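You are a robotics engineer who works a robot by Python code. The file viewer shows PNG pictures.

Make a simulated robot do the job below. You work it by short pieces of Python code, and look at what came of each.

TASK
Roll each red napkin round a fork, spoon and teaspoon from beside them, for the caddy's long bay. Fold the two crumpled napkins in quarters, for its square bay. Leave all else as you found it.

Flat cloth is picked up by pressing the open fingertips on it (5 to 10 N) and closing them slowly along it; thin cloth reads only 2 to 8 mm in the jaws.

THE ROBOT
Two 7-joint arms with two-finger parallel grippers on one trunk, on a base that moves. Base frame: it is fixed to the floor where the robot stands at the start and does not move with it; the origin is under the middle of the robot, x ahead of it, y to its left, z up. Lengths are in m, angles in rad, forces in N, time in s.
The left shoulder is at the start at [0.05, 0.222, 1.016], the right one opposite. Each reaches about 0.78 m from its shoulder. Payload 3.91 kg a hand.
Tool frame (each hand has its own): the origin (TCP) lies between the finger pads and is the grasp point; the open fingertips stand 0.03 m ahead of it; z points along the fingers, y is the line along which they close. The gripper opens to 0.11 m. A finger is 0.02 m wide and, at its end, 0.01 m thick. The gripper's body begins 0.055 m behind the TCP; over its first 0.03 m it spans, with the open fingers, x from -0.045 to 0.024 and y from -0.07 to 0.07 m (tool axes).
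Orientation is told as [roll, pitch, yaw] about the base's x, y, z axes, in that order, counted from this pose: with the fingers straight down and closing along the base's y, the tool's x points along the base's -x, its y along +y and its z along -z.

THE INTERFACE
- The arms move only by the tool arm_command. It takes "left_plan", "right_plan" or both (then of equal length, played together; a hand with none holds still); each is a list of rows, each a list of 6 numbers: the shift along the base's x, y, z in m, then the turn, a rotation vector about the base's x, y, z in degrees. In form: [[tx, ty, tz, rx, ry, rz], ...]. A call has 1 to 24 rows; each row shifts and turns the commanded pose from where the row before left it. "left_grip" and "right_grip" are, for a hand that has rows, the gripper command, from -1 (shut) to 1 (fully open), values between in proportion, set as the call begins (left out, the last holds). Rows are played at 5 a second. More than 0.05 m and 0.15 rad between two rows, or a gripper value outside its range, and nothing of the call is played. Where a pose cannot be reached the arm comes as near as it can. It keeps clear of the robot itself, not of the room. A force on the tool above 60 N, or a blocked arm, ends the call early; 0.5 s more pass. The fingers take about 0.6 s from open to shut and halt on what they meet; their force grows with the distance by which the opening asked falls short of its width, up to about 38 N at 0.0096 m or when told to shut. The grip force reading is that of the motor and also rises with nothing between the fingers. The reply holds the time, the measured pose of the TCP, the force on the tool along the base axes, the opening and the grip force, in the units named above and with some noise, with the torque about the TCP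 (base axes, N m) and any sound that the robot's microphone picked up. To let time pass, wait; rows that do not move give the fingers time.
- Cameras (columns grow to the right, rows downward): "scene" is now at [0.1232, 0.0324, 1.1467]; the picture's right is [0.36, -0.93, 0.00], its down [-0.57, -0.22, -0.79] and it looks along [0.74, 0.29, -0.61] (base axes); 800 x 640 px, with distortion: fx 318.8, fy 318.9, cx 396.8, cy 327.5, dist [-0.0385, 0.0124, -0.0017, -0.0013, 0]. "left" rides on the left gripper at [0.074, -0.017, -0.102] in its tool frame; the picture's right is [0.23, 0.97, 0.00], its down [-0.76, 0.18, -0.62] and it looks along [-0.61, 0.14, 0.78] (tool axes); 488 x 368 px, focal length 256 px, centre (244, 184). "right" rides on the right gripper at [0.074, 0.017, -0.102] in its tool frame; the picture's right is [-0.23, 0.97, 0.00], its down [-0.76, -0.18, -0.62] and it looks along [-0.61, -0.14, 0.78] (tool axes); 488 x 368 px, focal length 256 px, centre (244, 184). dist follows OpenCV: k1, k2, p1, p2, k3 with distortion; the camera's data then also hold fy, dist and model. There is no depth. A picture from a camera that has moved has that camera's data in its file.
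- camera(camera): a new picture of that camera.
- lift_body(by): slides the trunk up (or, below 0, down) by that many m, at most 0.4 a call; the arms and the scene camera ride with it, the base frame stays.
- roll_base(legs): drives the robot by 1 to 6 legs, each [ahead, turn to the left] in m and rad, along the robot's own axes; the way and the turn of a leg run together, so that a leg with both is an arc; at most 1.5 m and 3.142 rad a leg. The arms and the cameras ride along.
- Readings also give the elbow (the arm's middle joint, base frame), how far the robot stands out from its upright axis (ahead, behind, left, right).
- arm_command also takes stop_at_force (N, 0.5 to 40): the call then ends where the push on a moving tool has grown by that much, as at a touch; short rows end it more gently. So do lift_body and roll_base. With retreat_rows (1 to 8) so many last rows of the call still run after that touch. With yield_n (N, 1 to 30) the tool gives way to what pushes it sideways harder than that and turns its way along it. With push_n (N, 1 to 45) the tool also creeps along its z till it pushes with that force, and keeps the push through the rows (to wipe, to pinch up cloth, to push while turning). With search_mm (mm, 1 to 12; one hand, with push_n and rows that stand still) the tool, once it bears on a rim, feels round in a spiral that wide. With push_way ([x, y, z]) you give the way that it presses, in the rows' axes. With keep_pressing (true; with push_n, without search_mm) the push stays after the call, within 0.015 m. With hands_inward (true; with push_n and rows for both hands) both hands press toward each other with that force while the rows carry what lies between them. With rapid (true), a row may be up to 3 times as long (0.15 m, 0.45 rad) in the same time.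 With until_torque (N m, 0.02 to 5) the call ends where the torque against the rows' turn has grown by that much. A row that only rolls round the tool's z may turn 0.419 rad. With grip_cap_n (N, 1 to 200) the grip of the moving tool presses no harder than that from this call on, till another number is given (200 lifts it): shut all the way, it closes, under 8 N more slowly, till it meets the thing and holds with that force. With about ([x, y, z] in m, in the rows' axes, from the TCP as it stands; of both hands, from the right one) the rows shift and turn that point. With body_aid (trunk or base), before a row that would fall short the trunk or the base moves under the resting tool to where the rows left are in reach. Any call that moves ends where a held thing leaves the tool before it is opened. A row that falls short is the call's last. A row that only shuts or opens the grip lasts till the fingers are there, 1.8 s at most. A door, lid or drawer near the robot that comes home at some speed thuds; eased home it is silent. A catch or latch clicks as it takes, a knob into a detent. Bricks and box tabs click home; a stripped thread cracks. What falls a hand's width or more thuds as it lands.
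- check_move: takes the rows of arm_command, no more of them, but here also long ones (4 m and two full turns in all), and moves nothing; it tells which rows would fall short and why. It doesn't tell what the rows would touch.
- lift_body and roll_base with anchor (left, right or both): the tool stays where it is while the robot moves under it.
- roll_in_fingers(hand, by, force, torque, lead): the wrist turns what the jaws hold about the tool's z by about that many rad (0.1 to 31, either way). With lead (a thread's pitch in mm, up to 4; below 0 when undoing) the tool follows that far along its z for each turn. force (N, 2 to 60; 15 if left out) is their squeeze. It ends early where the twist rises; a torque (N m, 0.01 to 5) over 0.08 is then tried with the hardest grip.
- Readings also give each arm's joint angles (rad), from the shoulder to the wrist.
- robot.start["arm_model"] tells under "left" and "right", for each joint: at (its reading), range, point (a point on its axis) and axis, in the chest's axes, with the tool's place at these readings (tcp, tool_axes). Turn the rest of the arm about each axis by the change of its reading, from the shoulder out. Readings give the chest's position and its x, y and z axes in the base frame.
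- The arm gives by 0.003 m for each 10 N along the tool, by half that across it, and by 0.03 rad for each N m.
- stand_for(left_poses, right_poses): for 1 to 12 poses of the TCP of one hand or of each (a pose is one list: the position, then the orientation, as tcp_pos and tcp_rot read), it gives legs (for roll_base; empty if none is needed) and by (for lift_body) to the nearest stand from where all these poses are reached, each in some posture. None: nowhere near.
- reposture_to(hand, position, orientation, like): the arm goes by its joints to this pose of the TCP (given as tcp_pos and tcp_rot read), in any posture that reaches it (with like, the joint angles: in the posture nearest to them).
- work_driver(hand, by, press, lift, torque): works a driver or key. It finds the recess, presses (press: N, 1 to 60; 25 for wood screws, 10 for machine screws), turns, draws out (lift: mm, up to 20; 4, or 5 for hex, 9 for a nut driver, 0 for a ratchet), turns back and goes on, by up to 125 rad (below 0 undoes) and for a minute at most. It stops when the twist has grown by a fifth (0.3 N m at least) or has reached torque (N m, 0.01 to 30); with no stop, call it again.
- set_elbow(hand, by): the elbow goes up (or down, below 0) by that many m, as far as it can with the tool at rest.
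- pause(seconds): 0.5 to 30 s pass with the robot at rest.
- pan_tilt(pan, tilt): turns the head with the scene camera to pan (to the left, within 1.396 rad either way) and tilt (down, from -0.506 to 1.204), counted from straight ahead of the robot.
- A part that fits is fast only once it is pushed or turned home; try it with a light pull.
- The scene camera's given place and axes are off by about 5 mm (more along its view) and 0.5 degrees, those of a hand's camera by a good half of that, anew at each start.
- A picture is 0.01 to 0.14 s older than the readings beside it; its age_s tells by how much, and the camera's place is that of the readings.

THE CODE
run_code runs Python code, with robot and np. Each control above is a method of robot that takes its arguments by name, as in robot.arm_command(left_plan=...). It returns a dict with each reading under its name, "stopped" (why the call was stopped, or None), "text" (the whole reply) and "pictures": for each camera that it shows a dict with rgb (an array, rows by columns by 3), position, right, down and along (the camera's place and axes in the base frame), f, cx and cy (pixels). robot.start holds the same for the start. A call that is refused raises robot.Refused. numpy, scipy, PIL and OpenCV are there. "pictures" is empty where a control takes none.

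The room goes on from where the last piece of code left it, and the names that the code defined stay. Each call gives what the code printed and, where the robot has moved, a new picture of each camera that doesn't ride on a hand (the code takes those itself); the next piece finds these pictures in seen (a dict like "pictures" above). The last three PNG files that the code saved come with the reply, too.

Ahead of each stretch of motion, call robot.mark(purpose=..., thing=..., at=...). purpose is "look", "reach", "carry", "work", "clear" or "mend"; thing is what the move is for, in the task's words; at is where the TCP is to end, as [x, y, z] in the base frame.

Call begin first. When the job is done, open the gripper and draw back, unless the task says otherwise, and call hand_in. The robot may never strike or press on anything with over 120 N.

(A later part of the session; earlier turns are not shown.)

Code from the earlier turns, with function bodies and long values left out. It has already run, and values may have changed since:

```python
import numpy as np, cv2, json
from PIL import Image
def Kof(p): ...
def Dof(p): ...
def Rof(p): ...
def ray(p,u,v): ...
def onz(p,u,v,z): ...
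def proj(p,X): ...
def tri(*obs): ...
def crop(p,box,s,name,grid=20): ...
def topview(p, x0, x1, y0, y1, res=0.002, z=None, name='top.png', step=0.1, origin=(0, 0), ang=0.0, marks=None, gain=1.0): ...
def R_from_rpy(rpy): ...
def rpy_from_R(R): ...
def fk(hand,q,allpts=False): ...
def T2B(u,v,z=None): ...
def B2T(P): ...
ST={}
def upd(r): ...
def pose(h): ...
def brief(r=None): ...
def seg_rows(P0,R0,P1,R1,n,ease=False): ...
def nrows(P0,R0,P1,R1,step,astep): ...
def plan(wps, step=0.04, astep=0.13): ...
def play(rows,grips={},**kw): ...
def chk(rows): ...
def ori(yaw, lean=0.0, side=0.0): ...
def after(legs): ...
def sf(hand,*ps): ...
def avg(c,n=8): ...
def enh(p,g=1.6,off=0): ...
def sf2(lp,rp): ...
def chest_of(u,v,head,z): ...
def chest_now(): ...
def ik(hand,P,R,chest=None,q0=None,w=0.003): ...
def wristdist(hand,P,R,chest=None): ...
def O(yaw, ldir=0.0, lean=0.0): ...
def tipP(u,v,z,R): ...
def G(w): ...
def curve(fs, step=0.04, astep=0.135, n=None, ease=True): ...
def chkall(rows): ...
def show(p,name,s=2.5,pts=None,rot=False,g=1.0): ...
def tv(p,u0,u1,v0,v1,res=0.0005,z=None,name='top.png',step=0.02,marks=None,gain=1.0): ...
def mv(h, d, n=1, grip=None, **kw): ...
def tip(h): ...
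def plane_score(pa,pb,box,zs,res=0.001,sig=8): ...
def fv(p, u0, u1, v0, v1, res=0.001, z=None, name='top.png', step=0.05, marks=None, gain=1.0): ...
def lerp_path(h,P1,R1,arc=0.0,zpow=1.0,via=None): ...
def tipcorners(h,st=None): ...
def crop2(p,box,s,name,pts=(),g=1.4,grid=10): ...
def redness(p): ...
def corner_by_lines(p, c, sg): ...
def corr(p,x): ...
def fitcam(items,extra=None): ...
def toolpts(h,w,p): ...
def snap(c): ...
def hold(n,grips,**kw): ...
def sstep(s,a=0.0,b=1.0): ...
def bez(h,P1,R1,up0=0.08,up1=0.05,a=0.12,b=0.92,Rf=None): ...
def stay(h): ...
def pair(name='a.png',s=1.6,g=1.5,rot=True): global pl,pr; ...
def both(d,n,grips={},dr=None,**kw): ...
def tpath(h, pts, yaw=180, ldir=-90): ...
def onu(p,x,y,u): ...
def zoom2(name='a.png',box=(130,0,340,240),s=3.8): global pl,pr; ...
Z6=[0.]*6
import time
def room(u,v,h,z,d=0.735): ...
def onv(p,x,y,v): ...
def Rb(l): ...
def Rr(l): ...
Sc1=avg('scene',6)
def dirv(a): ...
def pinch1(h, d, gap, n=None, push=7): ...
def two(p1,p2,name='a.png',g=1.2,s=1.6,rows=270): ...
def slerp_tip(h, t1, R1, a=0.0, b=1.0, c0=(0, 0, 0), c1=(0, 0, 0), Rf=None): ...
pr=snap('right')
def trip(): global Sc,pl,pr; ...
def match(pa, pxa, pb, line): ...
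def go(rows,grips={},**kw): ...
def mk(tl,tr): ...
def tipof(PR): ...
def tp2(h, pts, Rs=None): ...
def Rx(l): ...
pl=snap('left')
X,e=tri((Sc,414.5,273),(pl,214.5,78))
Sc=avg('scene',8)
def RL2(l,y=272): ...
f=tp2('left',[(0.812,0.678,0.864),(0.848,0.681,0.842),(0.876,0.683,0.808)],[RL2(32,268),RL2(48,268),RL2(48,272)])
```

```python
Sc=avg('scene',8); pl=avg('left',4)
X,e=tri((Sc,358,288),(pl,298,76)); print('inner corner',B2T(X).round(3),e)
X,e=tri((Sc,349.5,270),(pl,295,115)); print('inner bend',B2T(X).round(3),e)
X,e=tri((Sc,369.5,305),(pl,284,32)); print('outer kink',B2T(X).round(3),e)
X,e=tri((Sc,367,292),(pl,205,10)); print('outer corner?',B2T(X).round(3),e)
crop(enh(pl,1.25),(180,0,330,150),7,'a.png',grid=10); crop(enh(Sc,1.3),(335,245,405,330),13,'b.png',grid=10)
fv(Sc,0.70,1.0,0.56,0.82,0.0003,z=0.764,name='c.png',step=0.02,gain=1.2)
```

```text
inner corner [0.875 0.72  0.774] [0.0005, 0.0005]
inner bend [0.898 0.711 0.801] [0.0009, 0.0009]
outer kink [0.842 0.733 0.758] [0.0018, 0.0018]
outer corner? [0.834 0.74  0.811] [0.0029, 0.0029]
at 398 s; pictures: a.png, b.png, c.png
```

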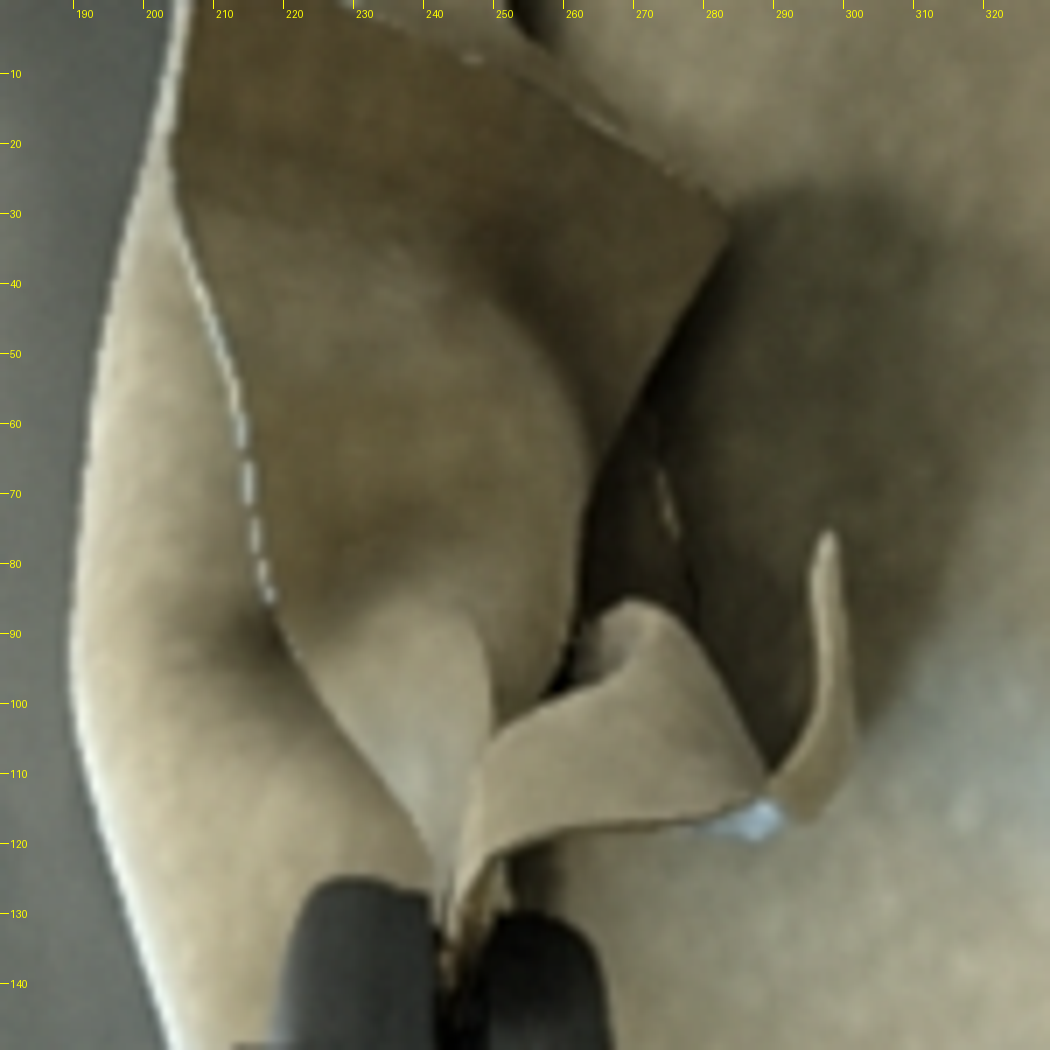

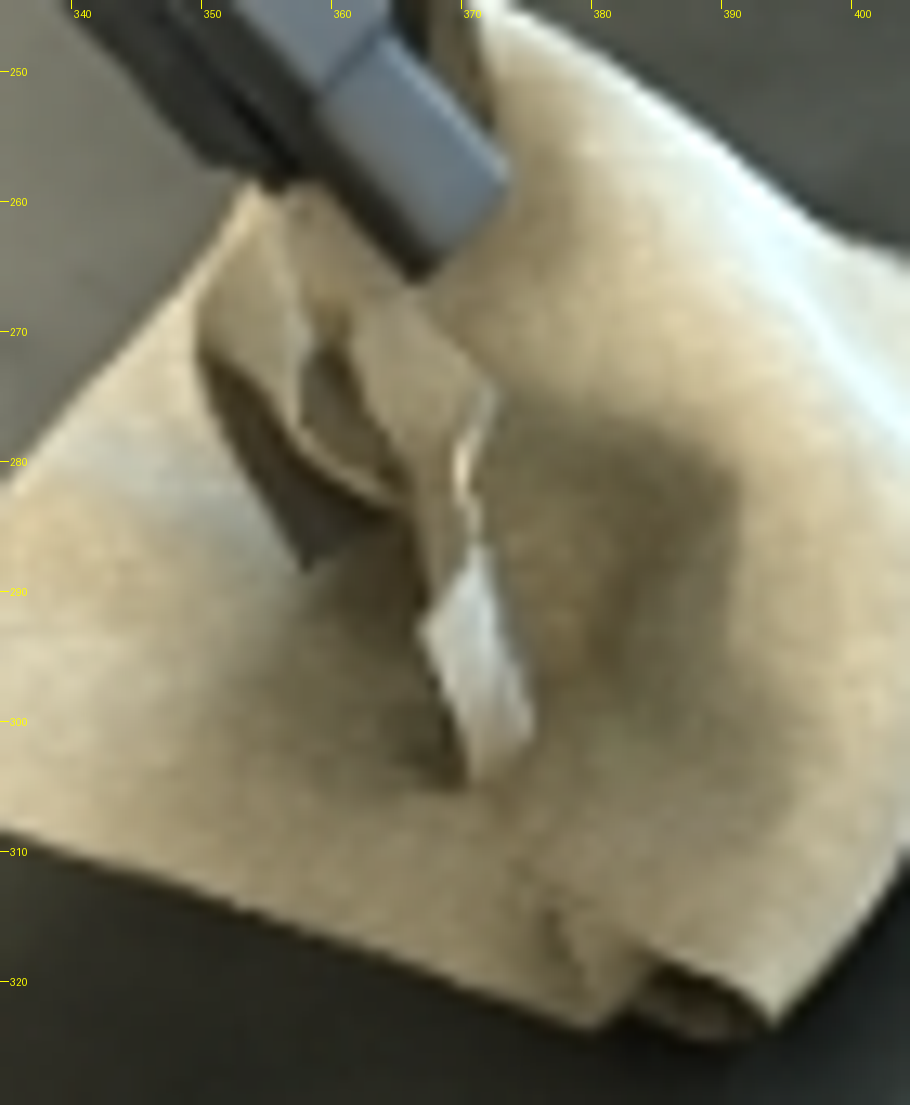

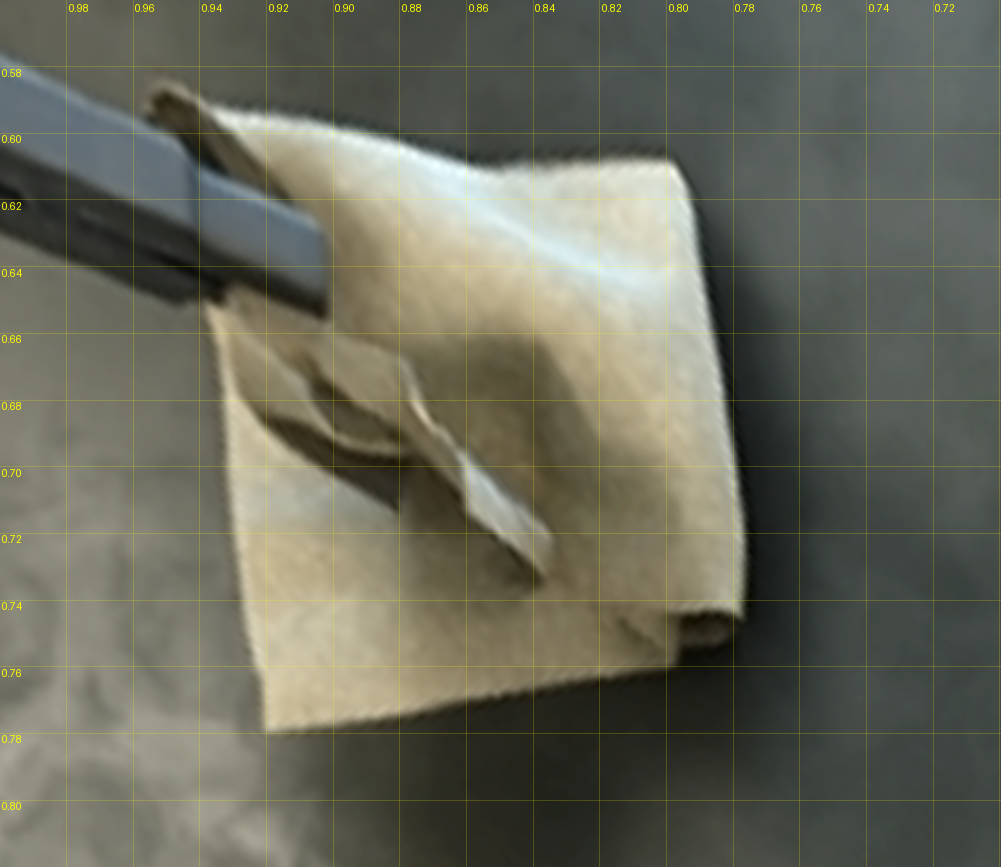

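```python
f=tp2('left',[(0.886,0.689,0.79),(0.890,0.692,0.7725)],[RL2(32,273),RL2(12,274)])
r=go(curve({'left':f},step=0.012,astep=0.11)); brief()
trip(); p1=pl; s1=Sc
robot.mark(purpose='clear',thing='white napkin, folded in quarters',at=[float(x) for x in tipP(0.955,0.70,0.82,RL2(0,274))])
f=tp2('left',[(0.902,0.693,0.7725),(0.925,0.695,0.773),(0.948,0.697,0.779),(0.96,0.70,0.825)],[RL2(l,274) for l in (8,5,5,5)])
rows=curve({'left':f},step=0.011); rows={'left':[Z6]+rows['left']}
r=go(rows,{'left':G(0.024)}); brief()
trip(); two(p1,pl,'a.png',g=1.1); Sc=avg('scene',5)
a=crop(enh(s1,1.2),(300,230,440,345),5.5,'b.png',grid=10); b=crop(enh(Sc,1.2),(300,230,440,345),5.5,'b.png',grid=10); Image.fromarray(np.hstack([np.array(a),np.array(b)])).save('b.png')
fv(Sc,0.70,1.0,0.56,0.82,0.0003,z=0.764,name='c.png',step=0.02,gain=1.2)
```

```text
L T [0.897  0.6923 0.8028] z [-0.21 -0.01 -0.98] y [ 0.98  0.07 -0.21] F [1.9, 0.7, 1.4] w 0.0023 g 22.9 q [1.24, 1.14, -1.54, 1.61, 1.61, -1.2, 0.49]
R T [0.426  0.7258 0.9186] z [ 0.11 -0.18 -0.98] y [-0.5  -0.86  0.1 ] F [-1.0, -1.9, -0.6] w 0.0169 g 0.0 q [2.05, 0.72, -2.17, 2.11, -1.54, 1.02, 0.27]
base T [0.562 1.131] -1.56 chest z 1.1134 t 400.3
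  > left joints allow a turn about the tool's z of: [3.491, -2.443]
  > stops so far: 2
L T [0.9625 0.7001 0.8549] z [-0.09 -0.01 -1.  ] y [ 0.99  0.07 -0.09] F [0.1, 1.1, -0.1] w 0.0244 g 0.1 q [1.33, 1.25, -1.49, 1.62, 1.57, -1.39, 0.42]
R T [0.426  0.7258 0.9186] z [ 0.11 -0.18 -0.98] y [-0.5  -0.86  0.1 ] F [-1.2, -1.9, -0.6] w 0.0169 g 0.1 q [2.05, 0.72, -2.17, 2.11, -1.54, 1.02, 0.27]
base T [0.562 1.131] -1.56 chest z 1.1134 t 408.0
  > left joints allow a turn about the tool's z of: [3.316, -2.443]
  > stops so far: 2
at 408 s; pictures: scene, a.png, b.png, c.png
```

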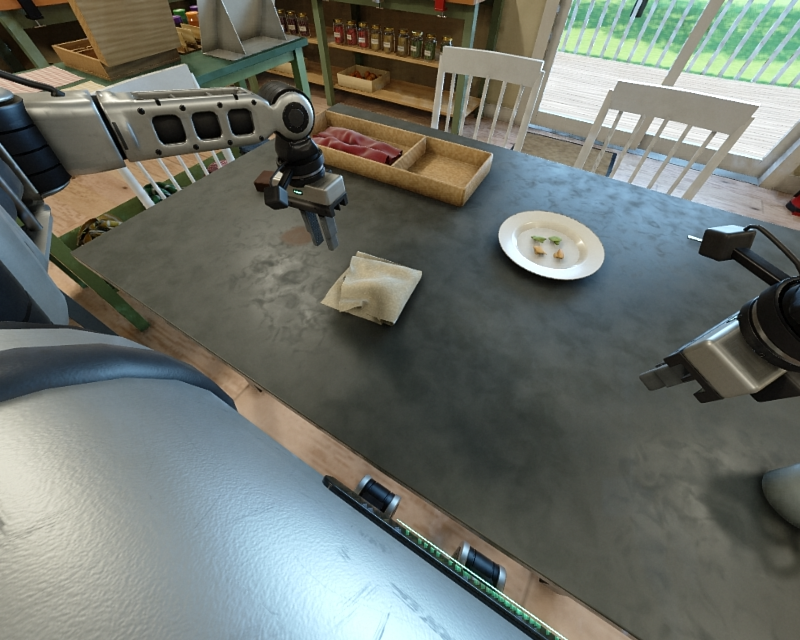

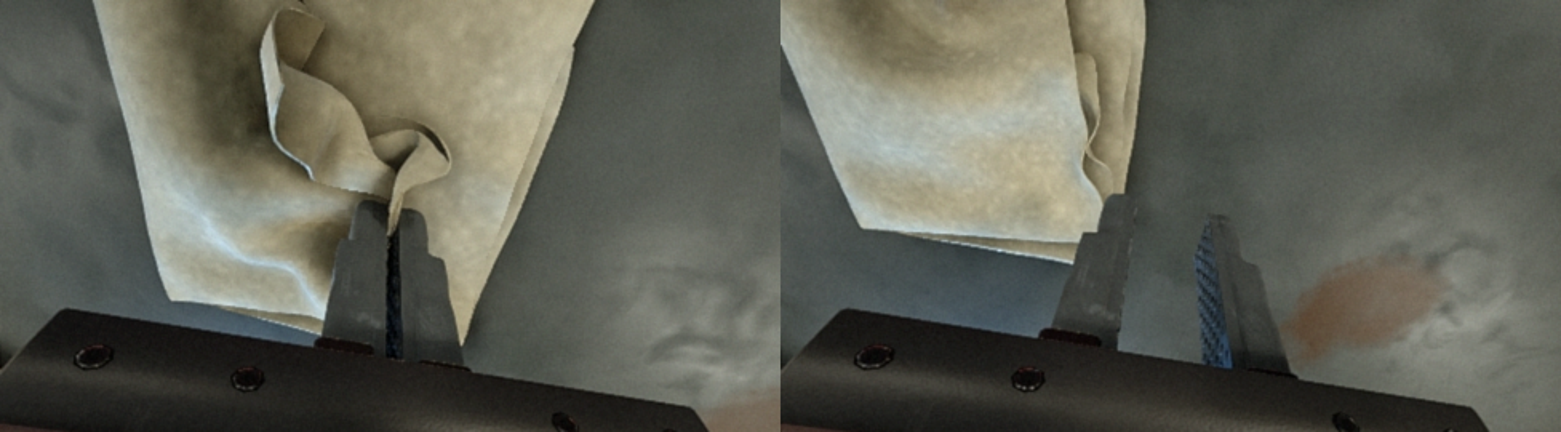

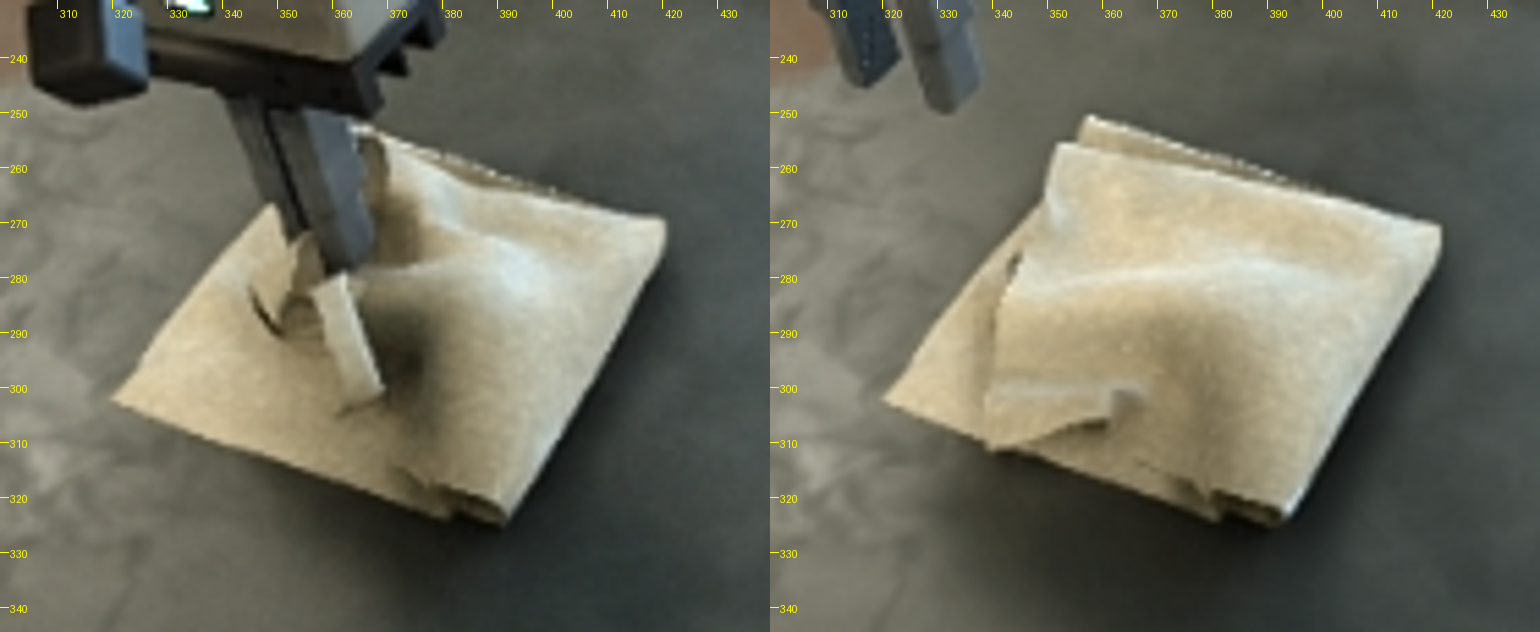

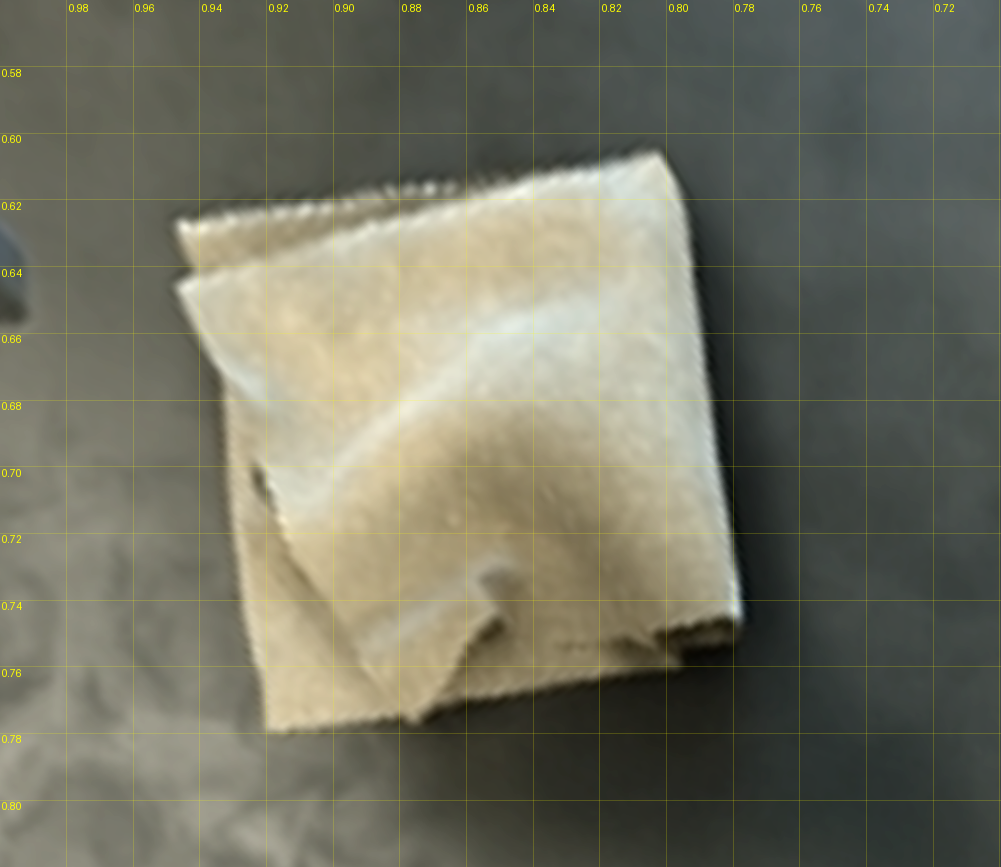

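```python
robot.mark(purpose='reach',thing='orange crumpled napkin',at=[float(x) for x in T2B(0.16,0.48,0.80)])
upd(robot.pan_tilt(pan=-0.35,tilt=0.8))
So=avg('scene',10); c=proj(So,T2B(0.11,0.41,0.78))[0]; print(c)
x0,y0=int(c[0])-55,int(c[1])-42
crop(enh(So,1.3),(x0,y0,x0+110,y0+85),12,'a.png',grid=10)
crop(enh(Sc1,1.3),(695,260,800,355),11,'b.png',grid=10)
```

```text
[473.44885445 252.32701076]
at 410 s; pictures: scene, a.png, b.png
```

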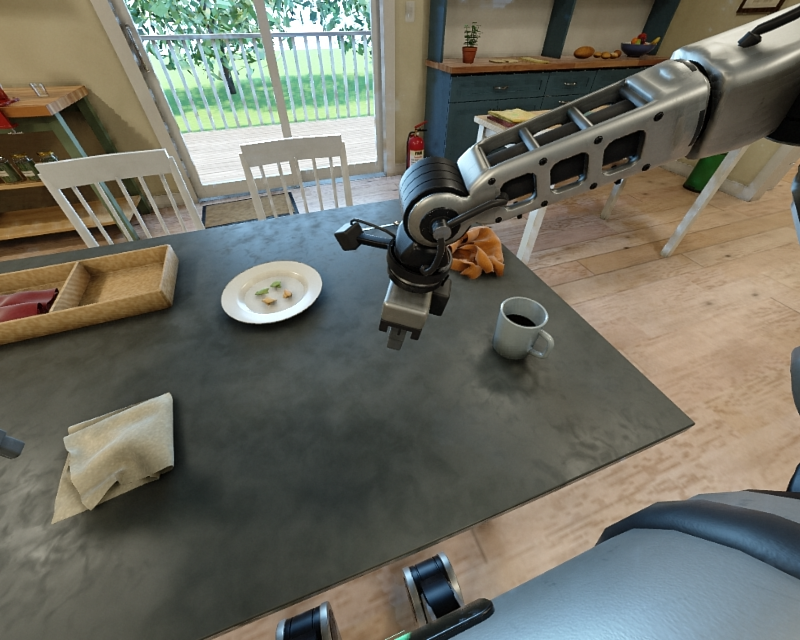

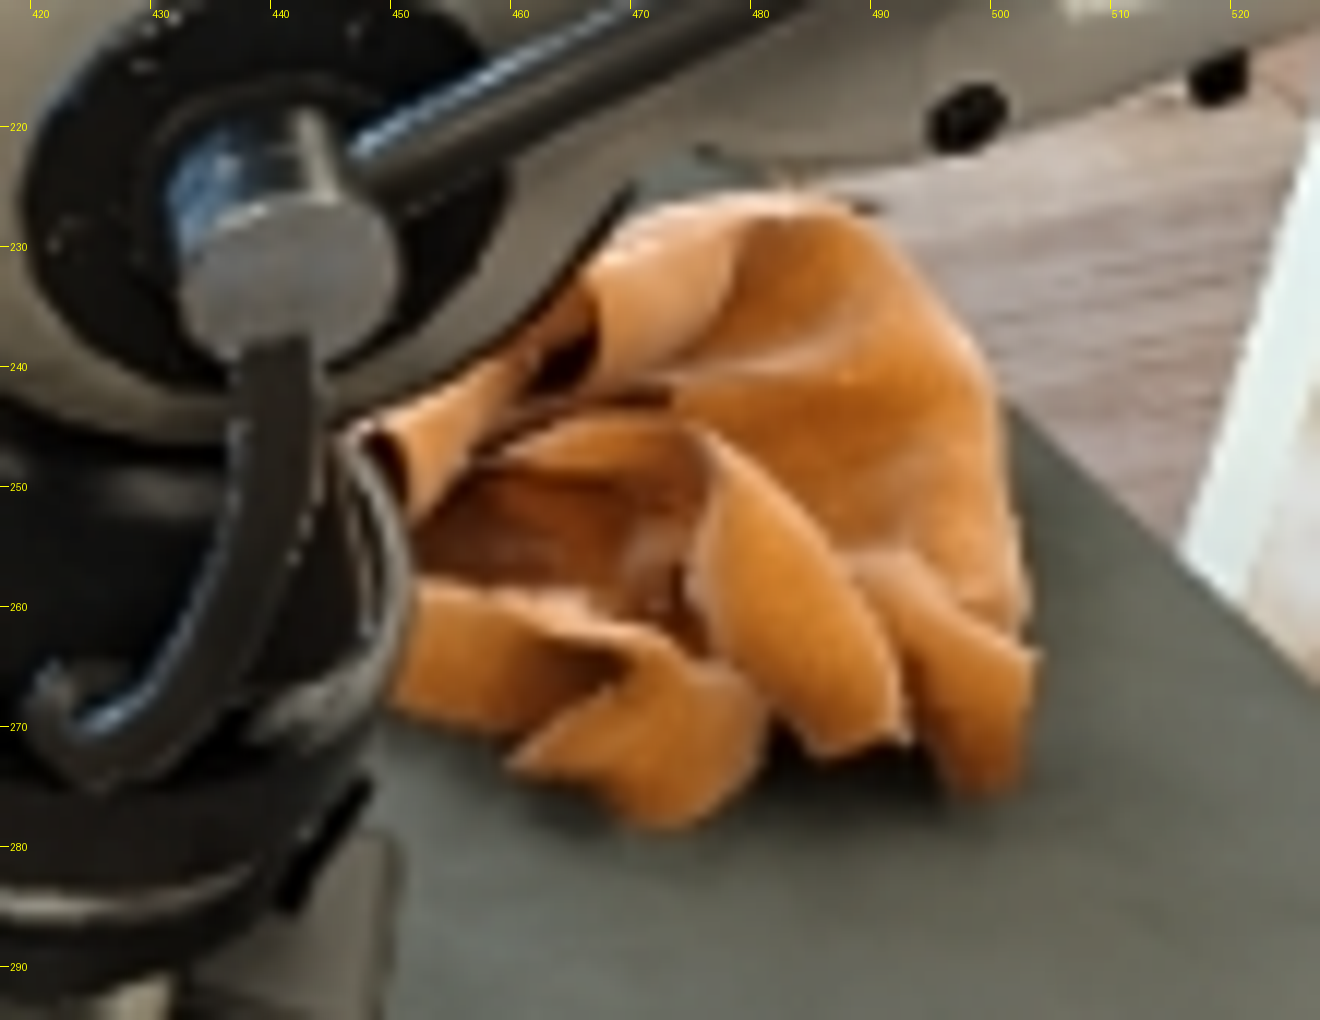

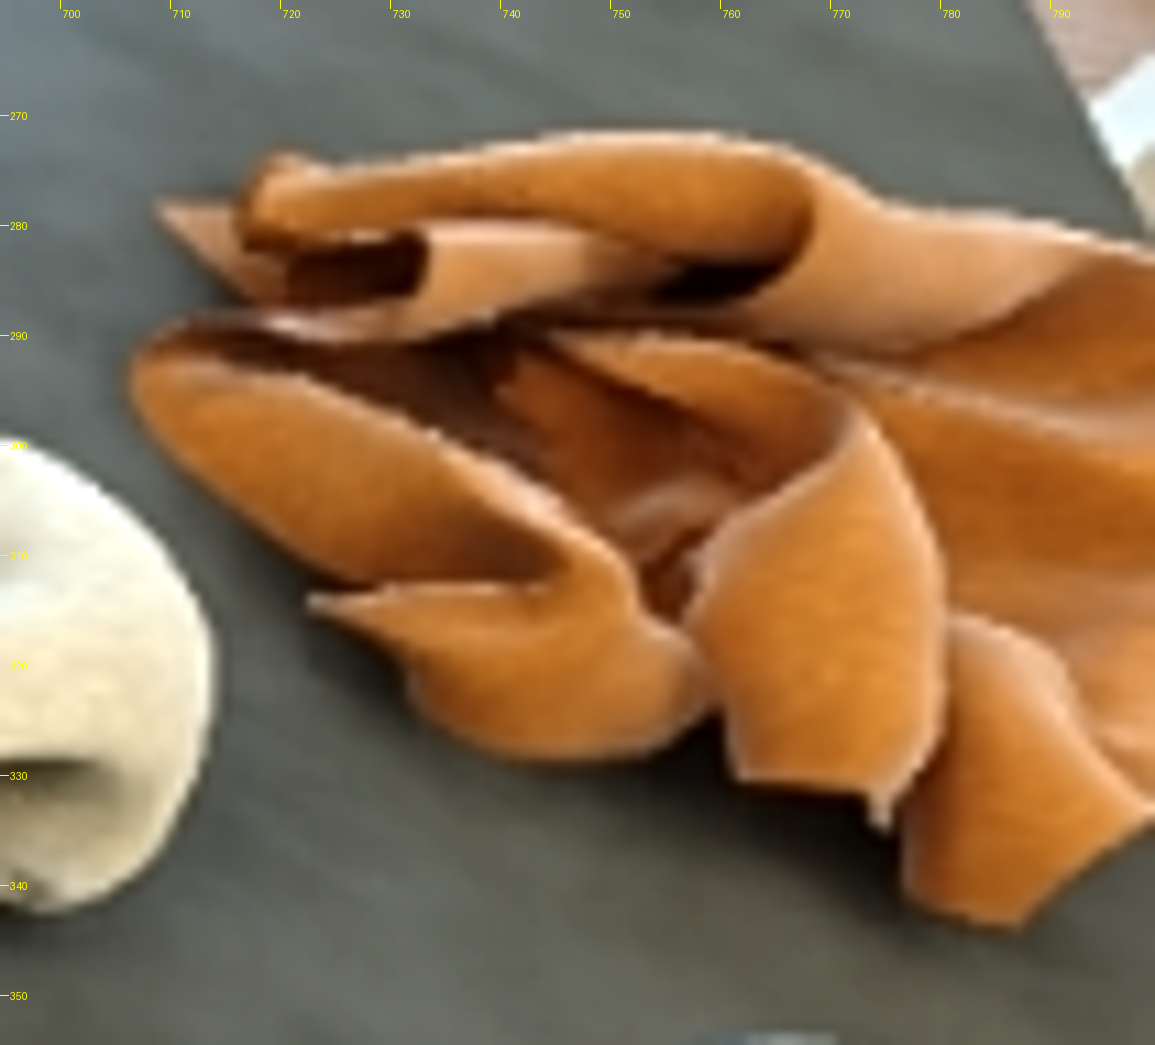

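```python
X,e=tri((So,459.5,273.5),(Sc1,722.3,314)); print(B2T(X).round(3),e)
X,e=tri((So,504,264),(Sc1,799.5,333)); print(B2T(X).round(3),e)
Ro=O(85,-100,27)
f=slerp_tip('right',(0.152,0.468,0.855),Ro,c0=(-0.04,-0.10,0.04),c1=(0.06,0.03,0.05))
print(round(wristdist('right',*f(1.0)),3))
r=go(curve({'right':f},step=0.04,astep=0.13),{'right':G(0.03)}); brief(); print(B2T(ST['right_elbow']))
pr=avg('right',5); So2=avg('scene',6); show(pr,'a.png',s=2.6,g=1.15)
```

```text
[0.177 0.467 0.768] [0.0005, 0.0005]
[0.077 0.496 0.793] [0.0005, 0.0005]
0.542
L T [0.9622 0.7    0.8546] z [-0.09 -0.01 -1.  ] y [ 0.99  0.07 -0.09] F [0.8, 1.0, -0.3] w 0.0244 g 0.1 q [1.32, 1.25, -1.49, 1.61, 1.57, -1.39, 0.42]
R T [0.154  0.4811 0.8816] z [-0.08 -0.44 -0.89] y [-0.99  0.1   0.04] F [-1.9, 0.4, 0.0] w 0.0299 g 0.0 q [1.67, 0.74, -2.07, 0.91, -1.41, 0.84, 0.29]
base T [0.562 1.131] -1.56 chest z 1.1141 t 412.2
  > right joints allow a turn about the tool's z of: [2.793, -3.316]
  > stops so far: 2
[0.15548341 0.8432425  1.127     ]
at 412 s; pictures: scene, a.png
```

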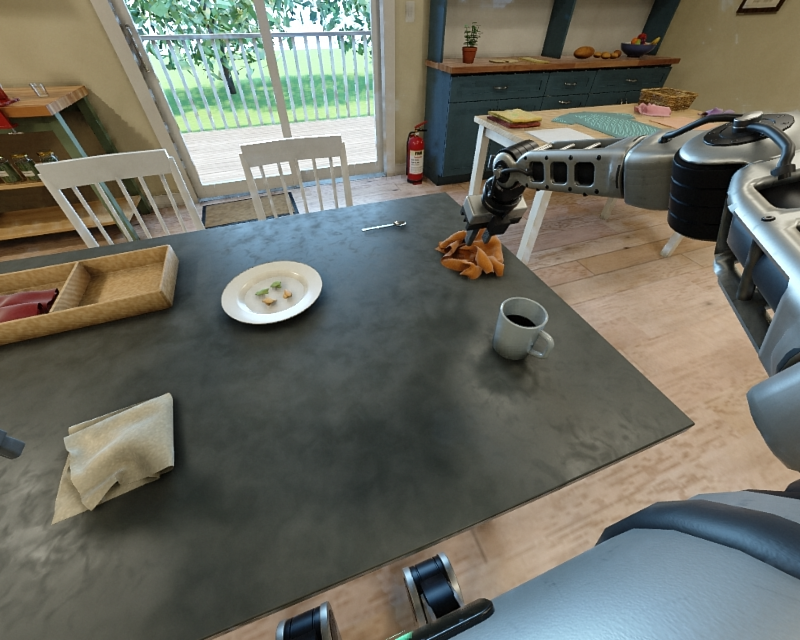

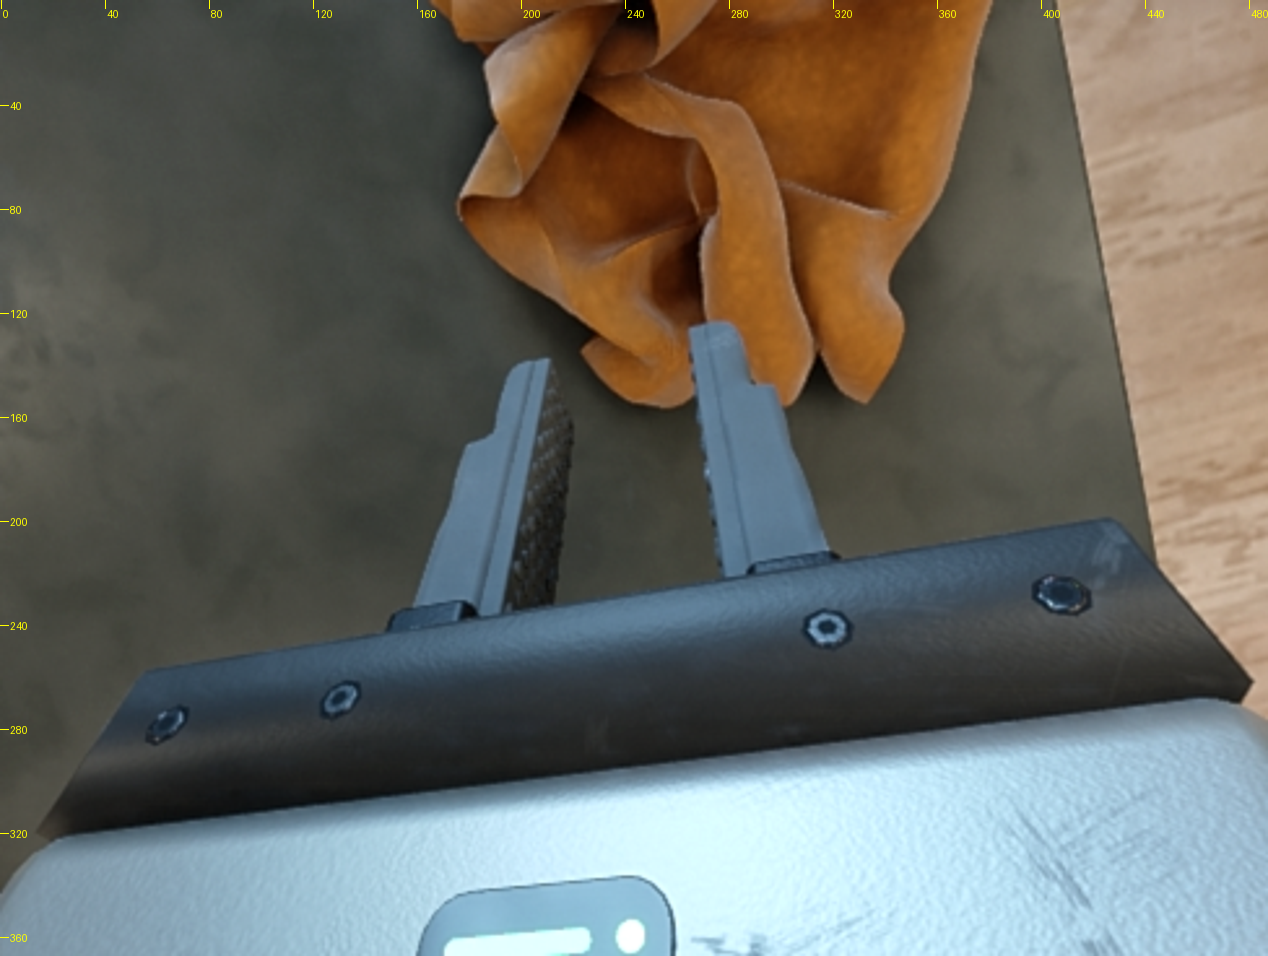

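```python
pr=avg('right',10); So2=avg('scene',12)
crop(enh(pr,1.5),(165,60,360,170),7.5,'a.png',grid=10); crop(enh(So2,1.4),(428,225,512,288),16,'b.png',grid=10)
X,e=tri((So2,459.5,273.5),(Sc1,722.3,314),(pr,223,134.5)); print(B2T(X).round(3),e)
fv(pr,0.0,0.26,0.33,0.53,0.00025,z=0.772,name='c.png',step=0.02,gain=1.4)
```

```text
[0.172 0.457 0.762] [0.0016, 0.0002, 0.0015]
at 412 s; pictures: a.png, b.png, c.png
```

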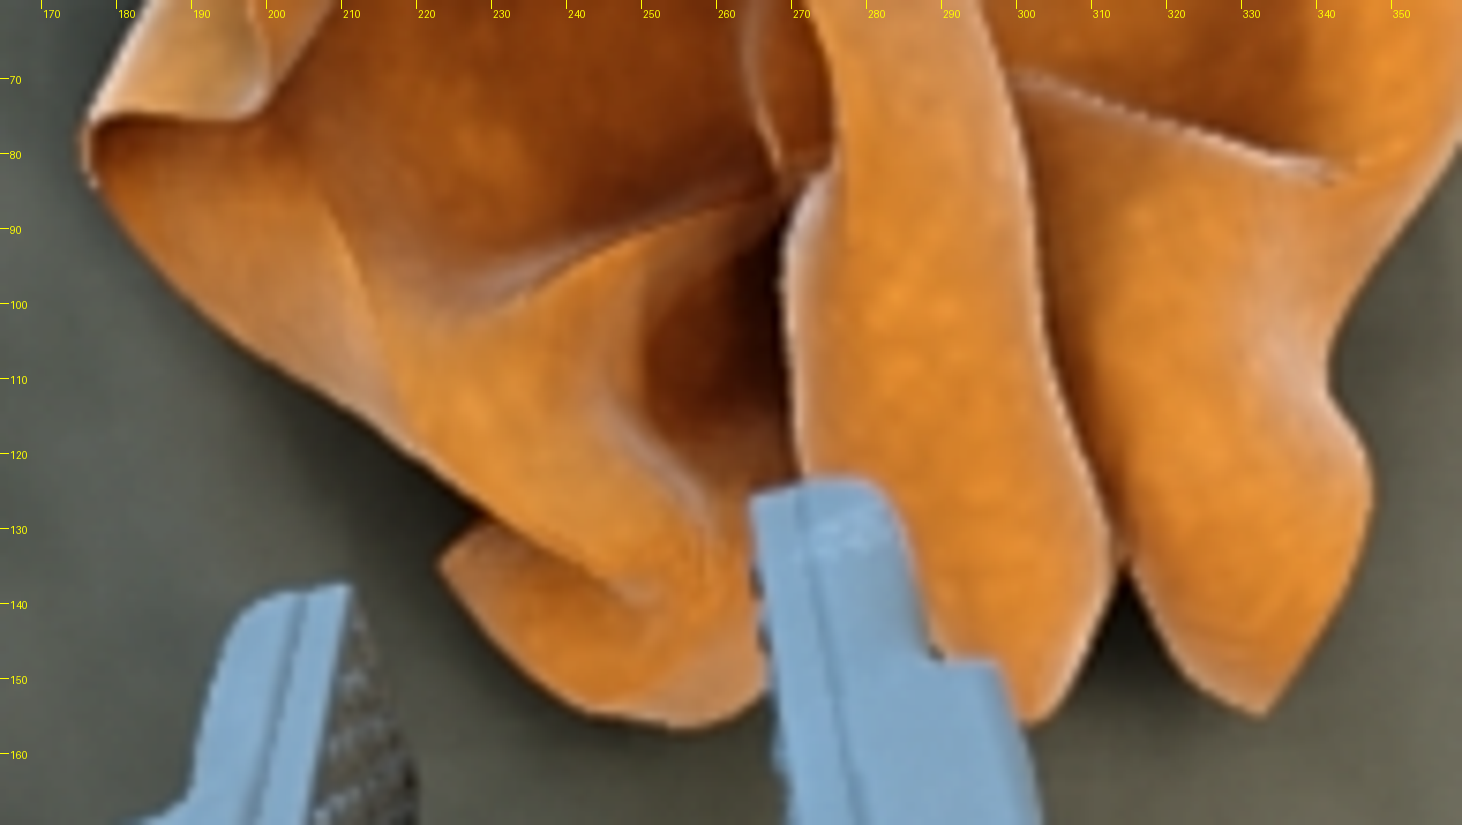

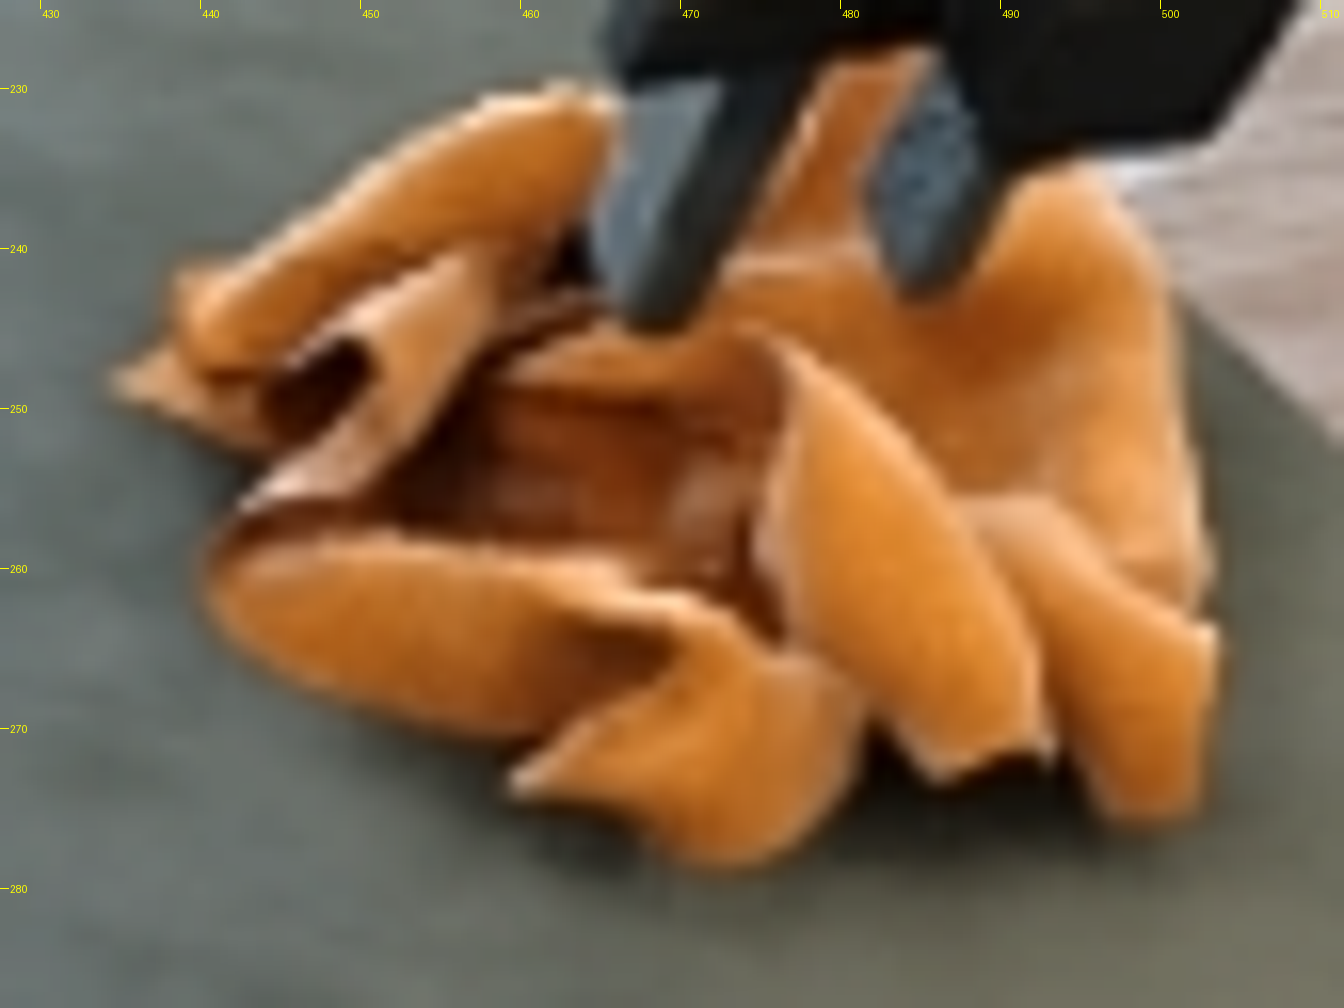

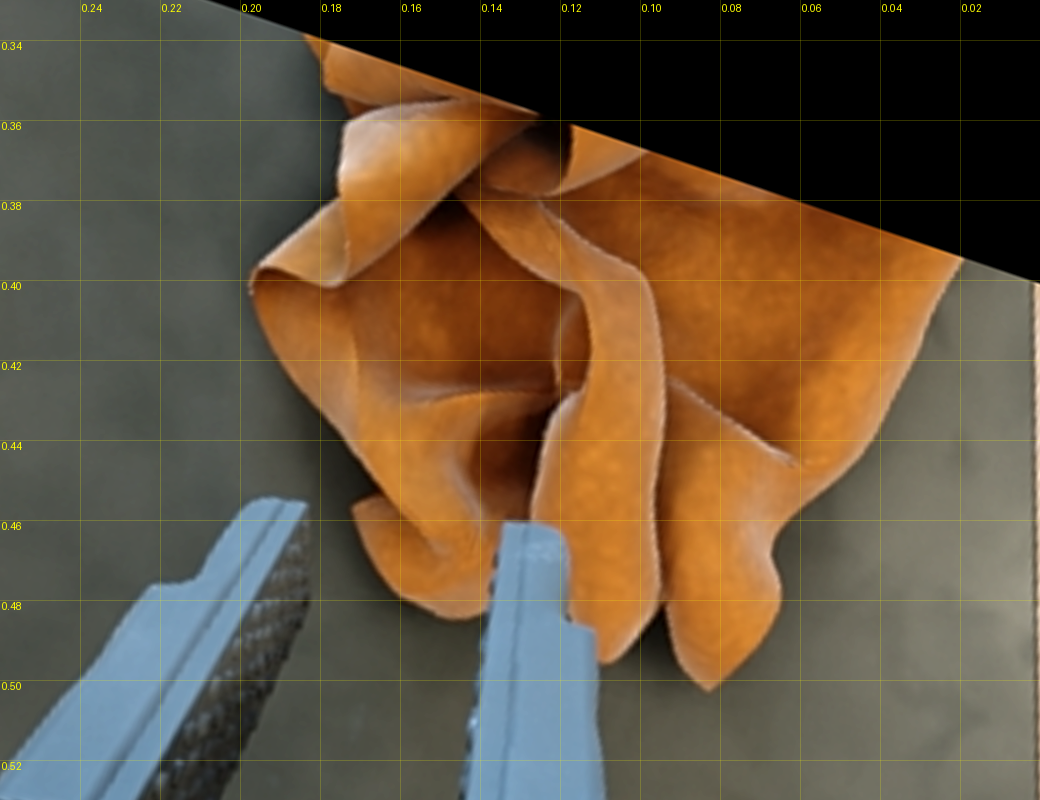

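```python
print(B2T(tri((So2,476,246),(pr,288,40))[0]).round(3),B2T(tri((So2,492.5,271),(pr,302,155))[0]).round(3))
Ro=O(90,-98,34)
f=slerp_tip('right',(0.112,0.458,0.776),Ro,c0=(-0.025,0,-0.01),c1=(0.0,0.01,0.04),b=0.7)
print(round(wristdist('right',*f(1.0)),3))
r=go(curve({'right':f},step=0.018,astep=0.08),{'right':G(0.04)}); brief(); print(B2T(ST['right_elbow']))
p1=snap('right')
r=hold(2,{'right':-1},grip_cap_n=200); brief()
pr=snap('right'); two(p1,pr,g=1.3)
```

```text
[0.101 0.405 0.794] [0.108 0.495 0.78 ]
0.562
L T [0.9623 0.7001 0.8545] z [-0.09 -0.01 -1.  ] y [ 0.99  0.07 -0.09] F [0.9, 1.0, -0.3] w 0.0244 g 0.0 q [1.32, 1.25, -1.49, 1.61, 1.57, -1.39, 0.42]
R T [0.1142 0.4753 0.8009] z [-0.08 -0.56 -0.83] y [-1.    0.03  0.08] F [1.6, 0.7, 0.9] w 0.0399 g 0.1 q [1.42, 0.73, -1.98, 0.73, -1.36, 0.56, 0.05]
base T [0.562 1.131] -1.56 chest z 1.1141 t 413.9
  > right joints allow a turn about the tool's z of: [3.142, -2.967]
  > stops so far: 2
[0.1580774  0.84574673 1.07      ]
L T [0.9623 0.7001 0.8545] z [-0.09 -0.01 -1.  ] y [ 0.99  0.07 -0.09] F [0.9, 1.1, -0.4] w 0.0244 g 0.0 q [1.32, 1.25, -1.49, 1.61, 1.57, -1.39, 0.42]
R T [0.1152 0.4751 0.801 ] z [-0.08 -0.56 -0.83] y [-1.    0.03  0.08] F [0.4, -0.4, 1.6] w 0.0023 g 9.1 q [1.42, 0.73, -1.99, 0.73, -1.37, 0.56, 0.06]
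base T [0.562 1.131] -1.56 chest z 1.1141 t 419.3
  > left_mean force: [0.86, 1.03, -0.3]
  > right_mean force: [0.47, -0.39, 1.42]
  > right joints allow a turn about the tool's z of: [3.142, -2.967]
  > stops so far: 2
at 419 s; pictures: scene, a.png
```

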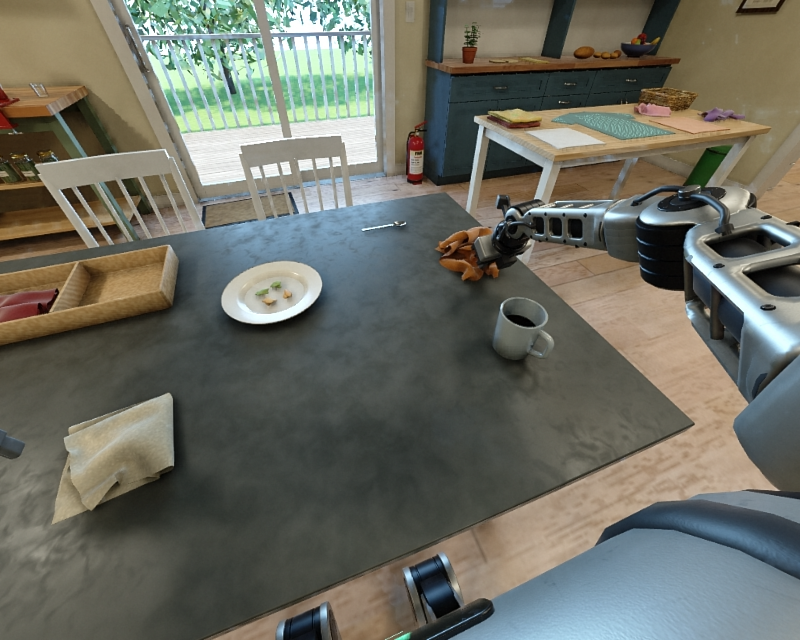

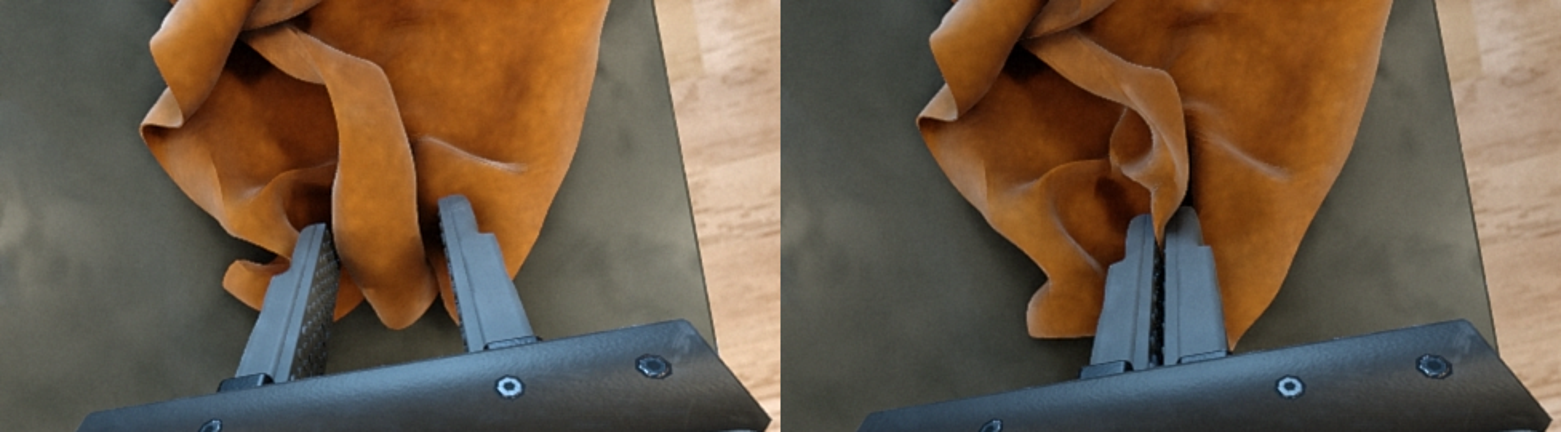

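```python
robot.mark(purpose='work',thing='lift the orange napkin to spread it',at=[float(x) for x in tipP(0.46,0.67,1.16,O(170,-40,15))])
upd(robot.pan_tilt(pan=-0.1,tilt=0.85))
RLp=O(178,178,70)
fs={'right':slerp_tip('right',(0.46,0.67,1.16),O(160,-40,18),c0=(0.03,0.0,0.30),c1=(-0.14,-0.17,0.0),a=0.2),
    'left':slerp_tip('left',(0.68,0.68,0.92),RLp,c0=(-0.03,0,0.07),c1=(0.08,0,0.02),a=0.05,b=0.9)}
print([tipof(fs['right'](s)).round(2).tolist() for s in np.linspace(0,1,8)],[round(wristdist('right',*fs['right'](s)),3) for s in np.linspace(0,1,8)])
rows=curve(fs,step=0.038,astep=0.125); print(len(rows['left']))
r=go(rows,{'left':G(0.032)}); brief()
time.sleep(3.0)
trip(); crop(enh(Sc,1.3),(300,30,560,420),3,'a.png',grid=20); show(pl,'b.png',s=2.2,g=1.3); show(pr,'c.png',s=2.2,g=1.2)
```

```text
[[0.11, 0.46, 0.78], [0.13, 0.46, 0.89], [0.17, 0.47, 0.98], [0.22, 0.49, 1.05], [0.27, 0.52, 1.1], [0.34, 0.55, 1.14], [0.4, 0.6, 1.15], [0.46, 0.67, 1.16]] [0.561, 0.53, 0.515, 0.51, 0.508, 0.5, 0.482, 0.45]
21
L T [0.708  0.679  0.9301] z [-0.94  0.03 -0.34] y [-0.04 -1.    0.  ] F [2.0, 1.9, -1.3] w 0.0324 g 0.1 q [1.06, 0.98, -1.25, 1.59, 2.52, -1.03, -1.49]
R T [0.4525 0.6765 1.1888] z [ 0.23 -0.2  -0.95] y [-0.35 -0.93  0.11] F [-0.3, 0.8, 0.4] w 0.0023 g 9.4 q [2.3, 0.6, -1.74, 1.54, -1.02, 1.53, -0.25]
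base T [0.562 1.131] -1.56 chest z 1.1143 t 425.1
  > left joints allow a turn about the tool's z of: [1.745, -4.712]
  > right joints allow a turn about the tool's z of: [3.665, -2.793]
  > stops so far: 2
at 427 s; pictures: scene, a.png, b.png, c.png
```

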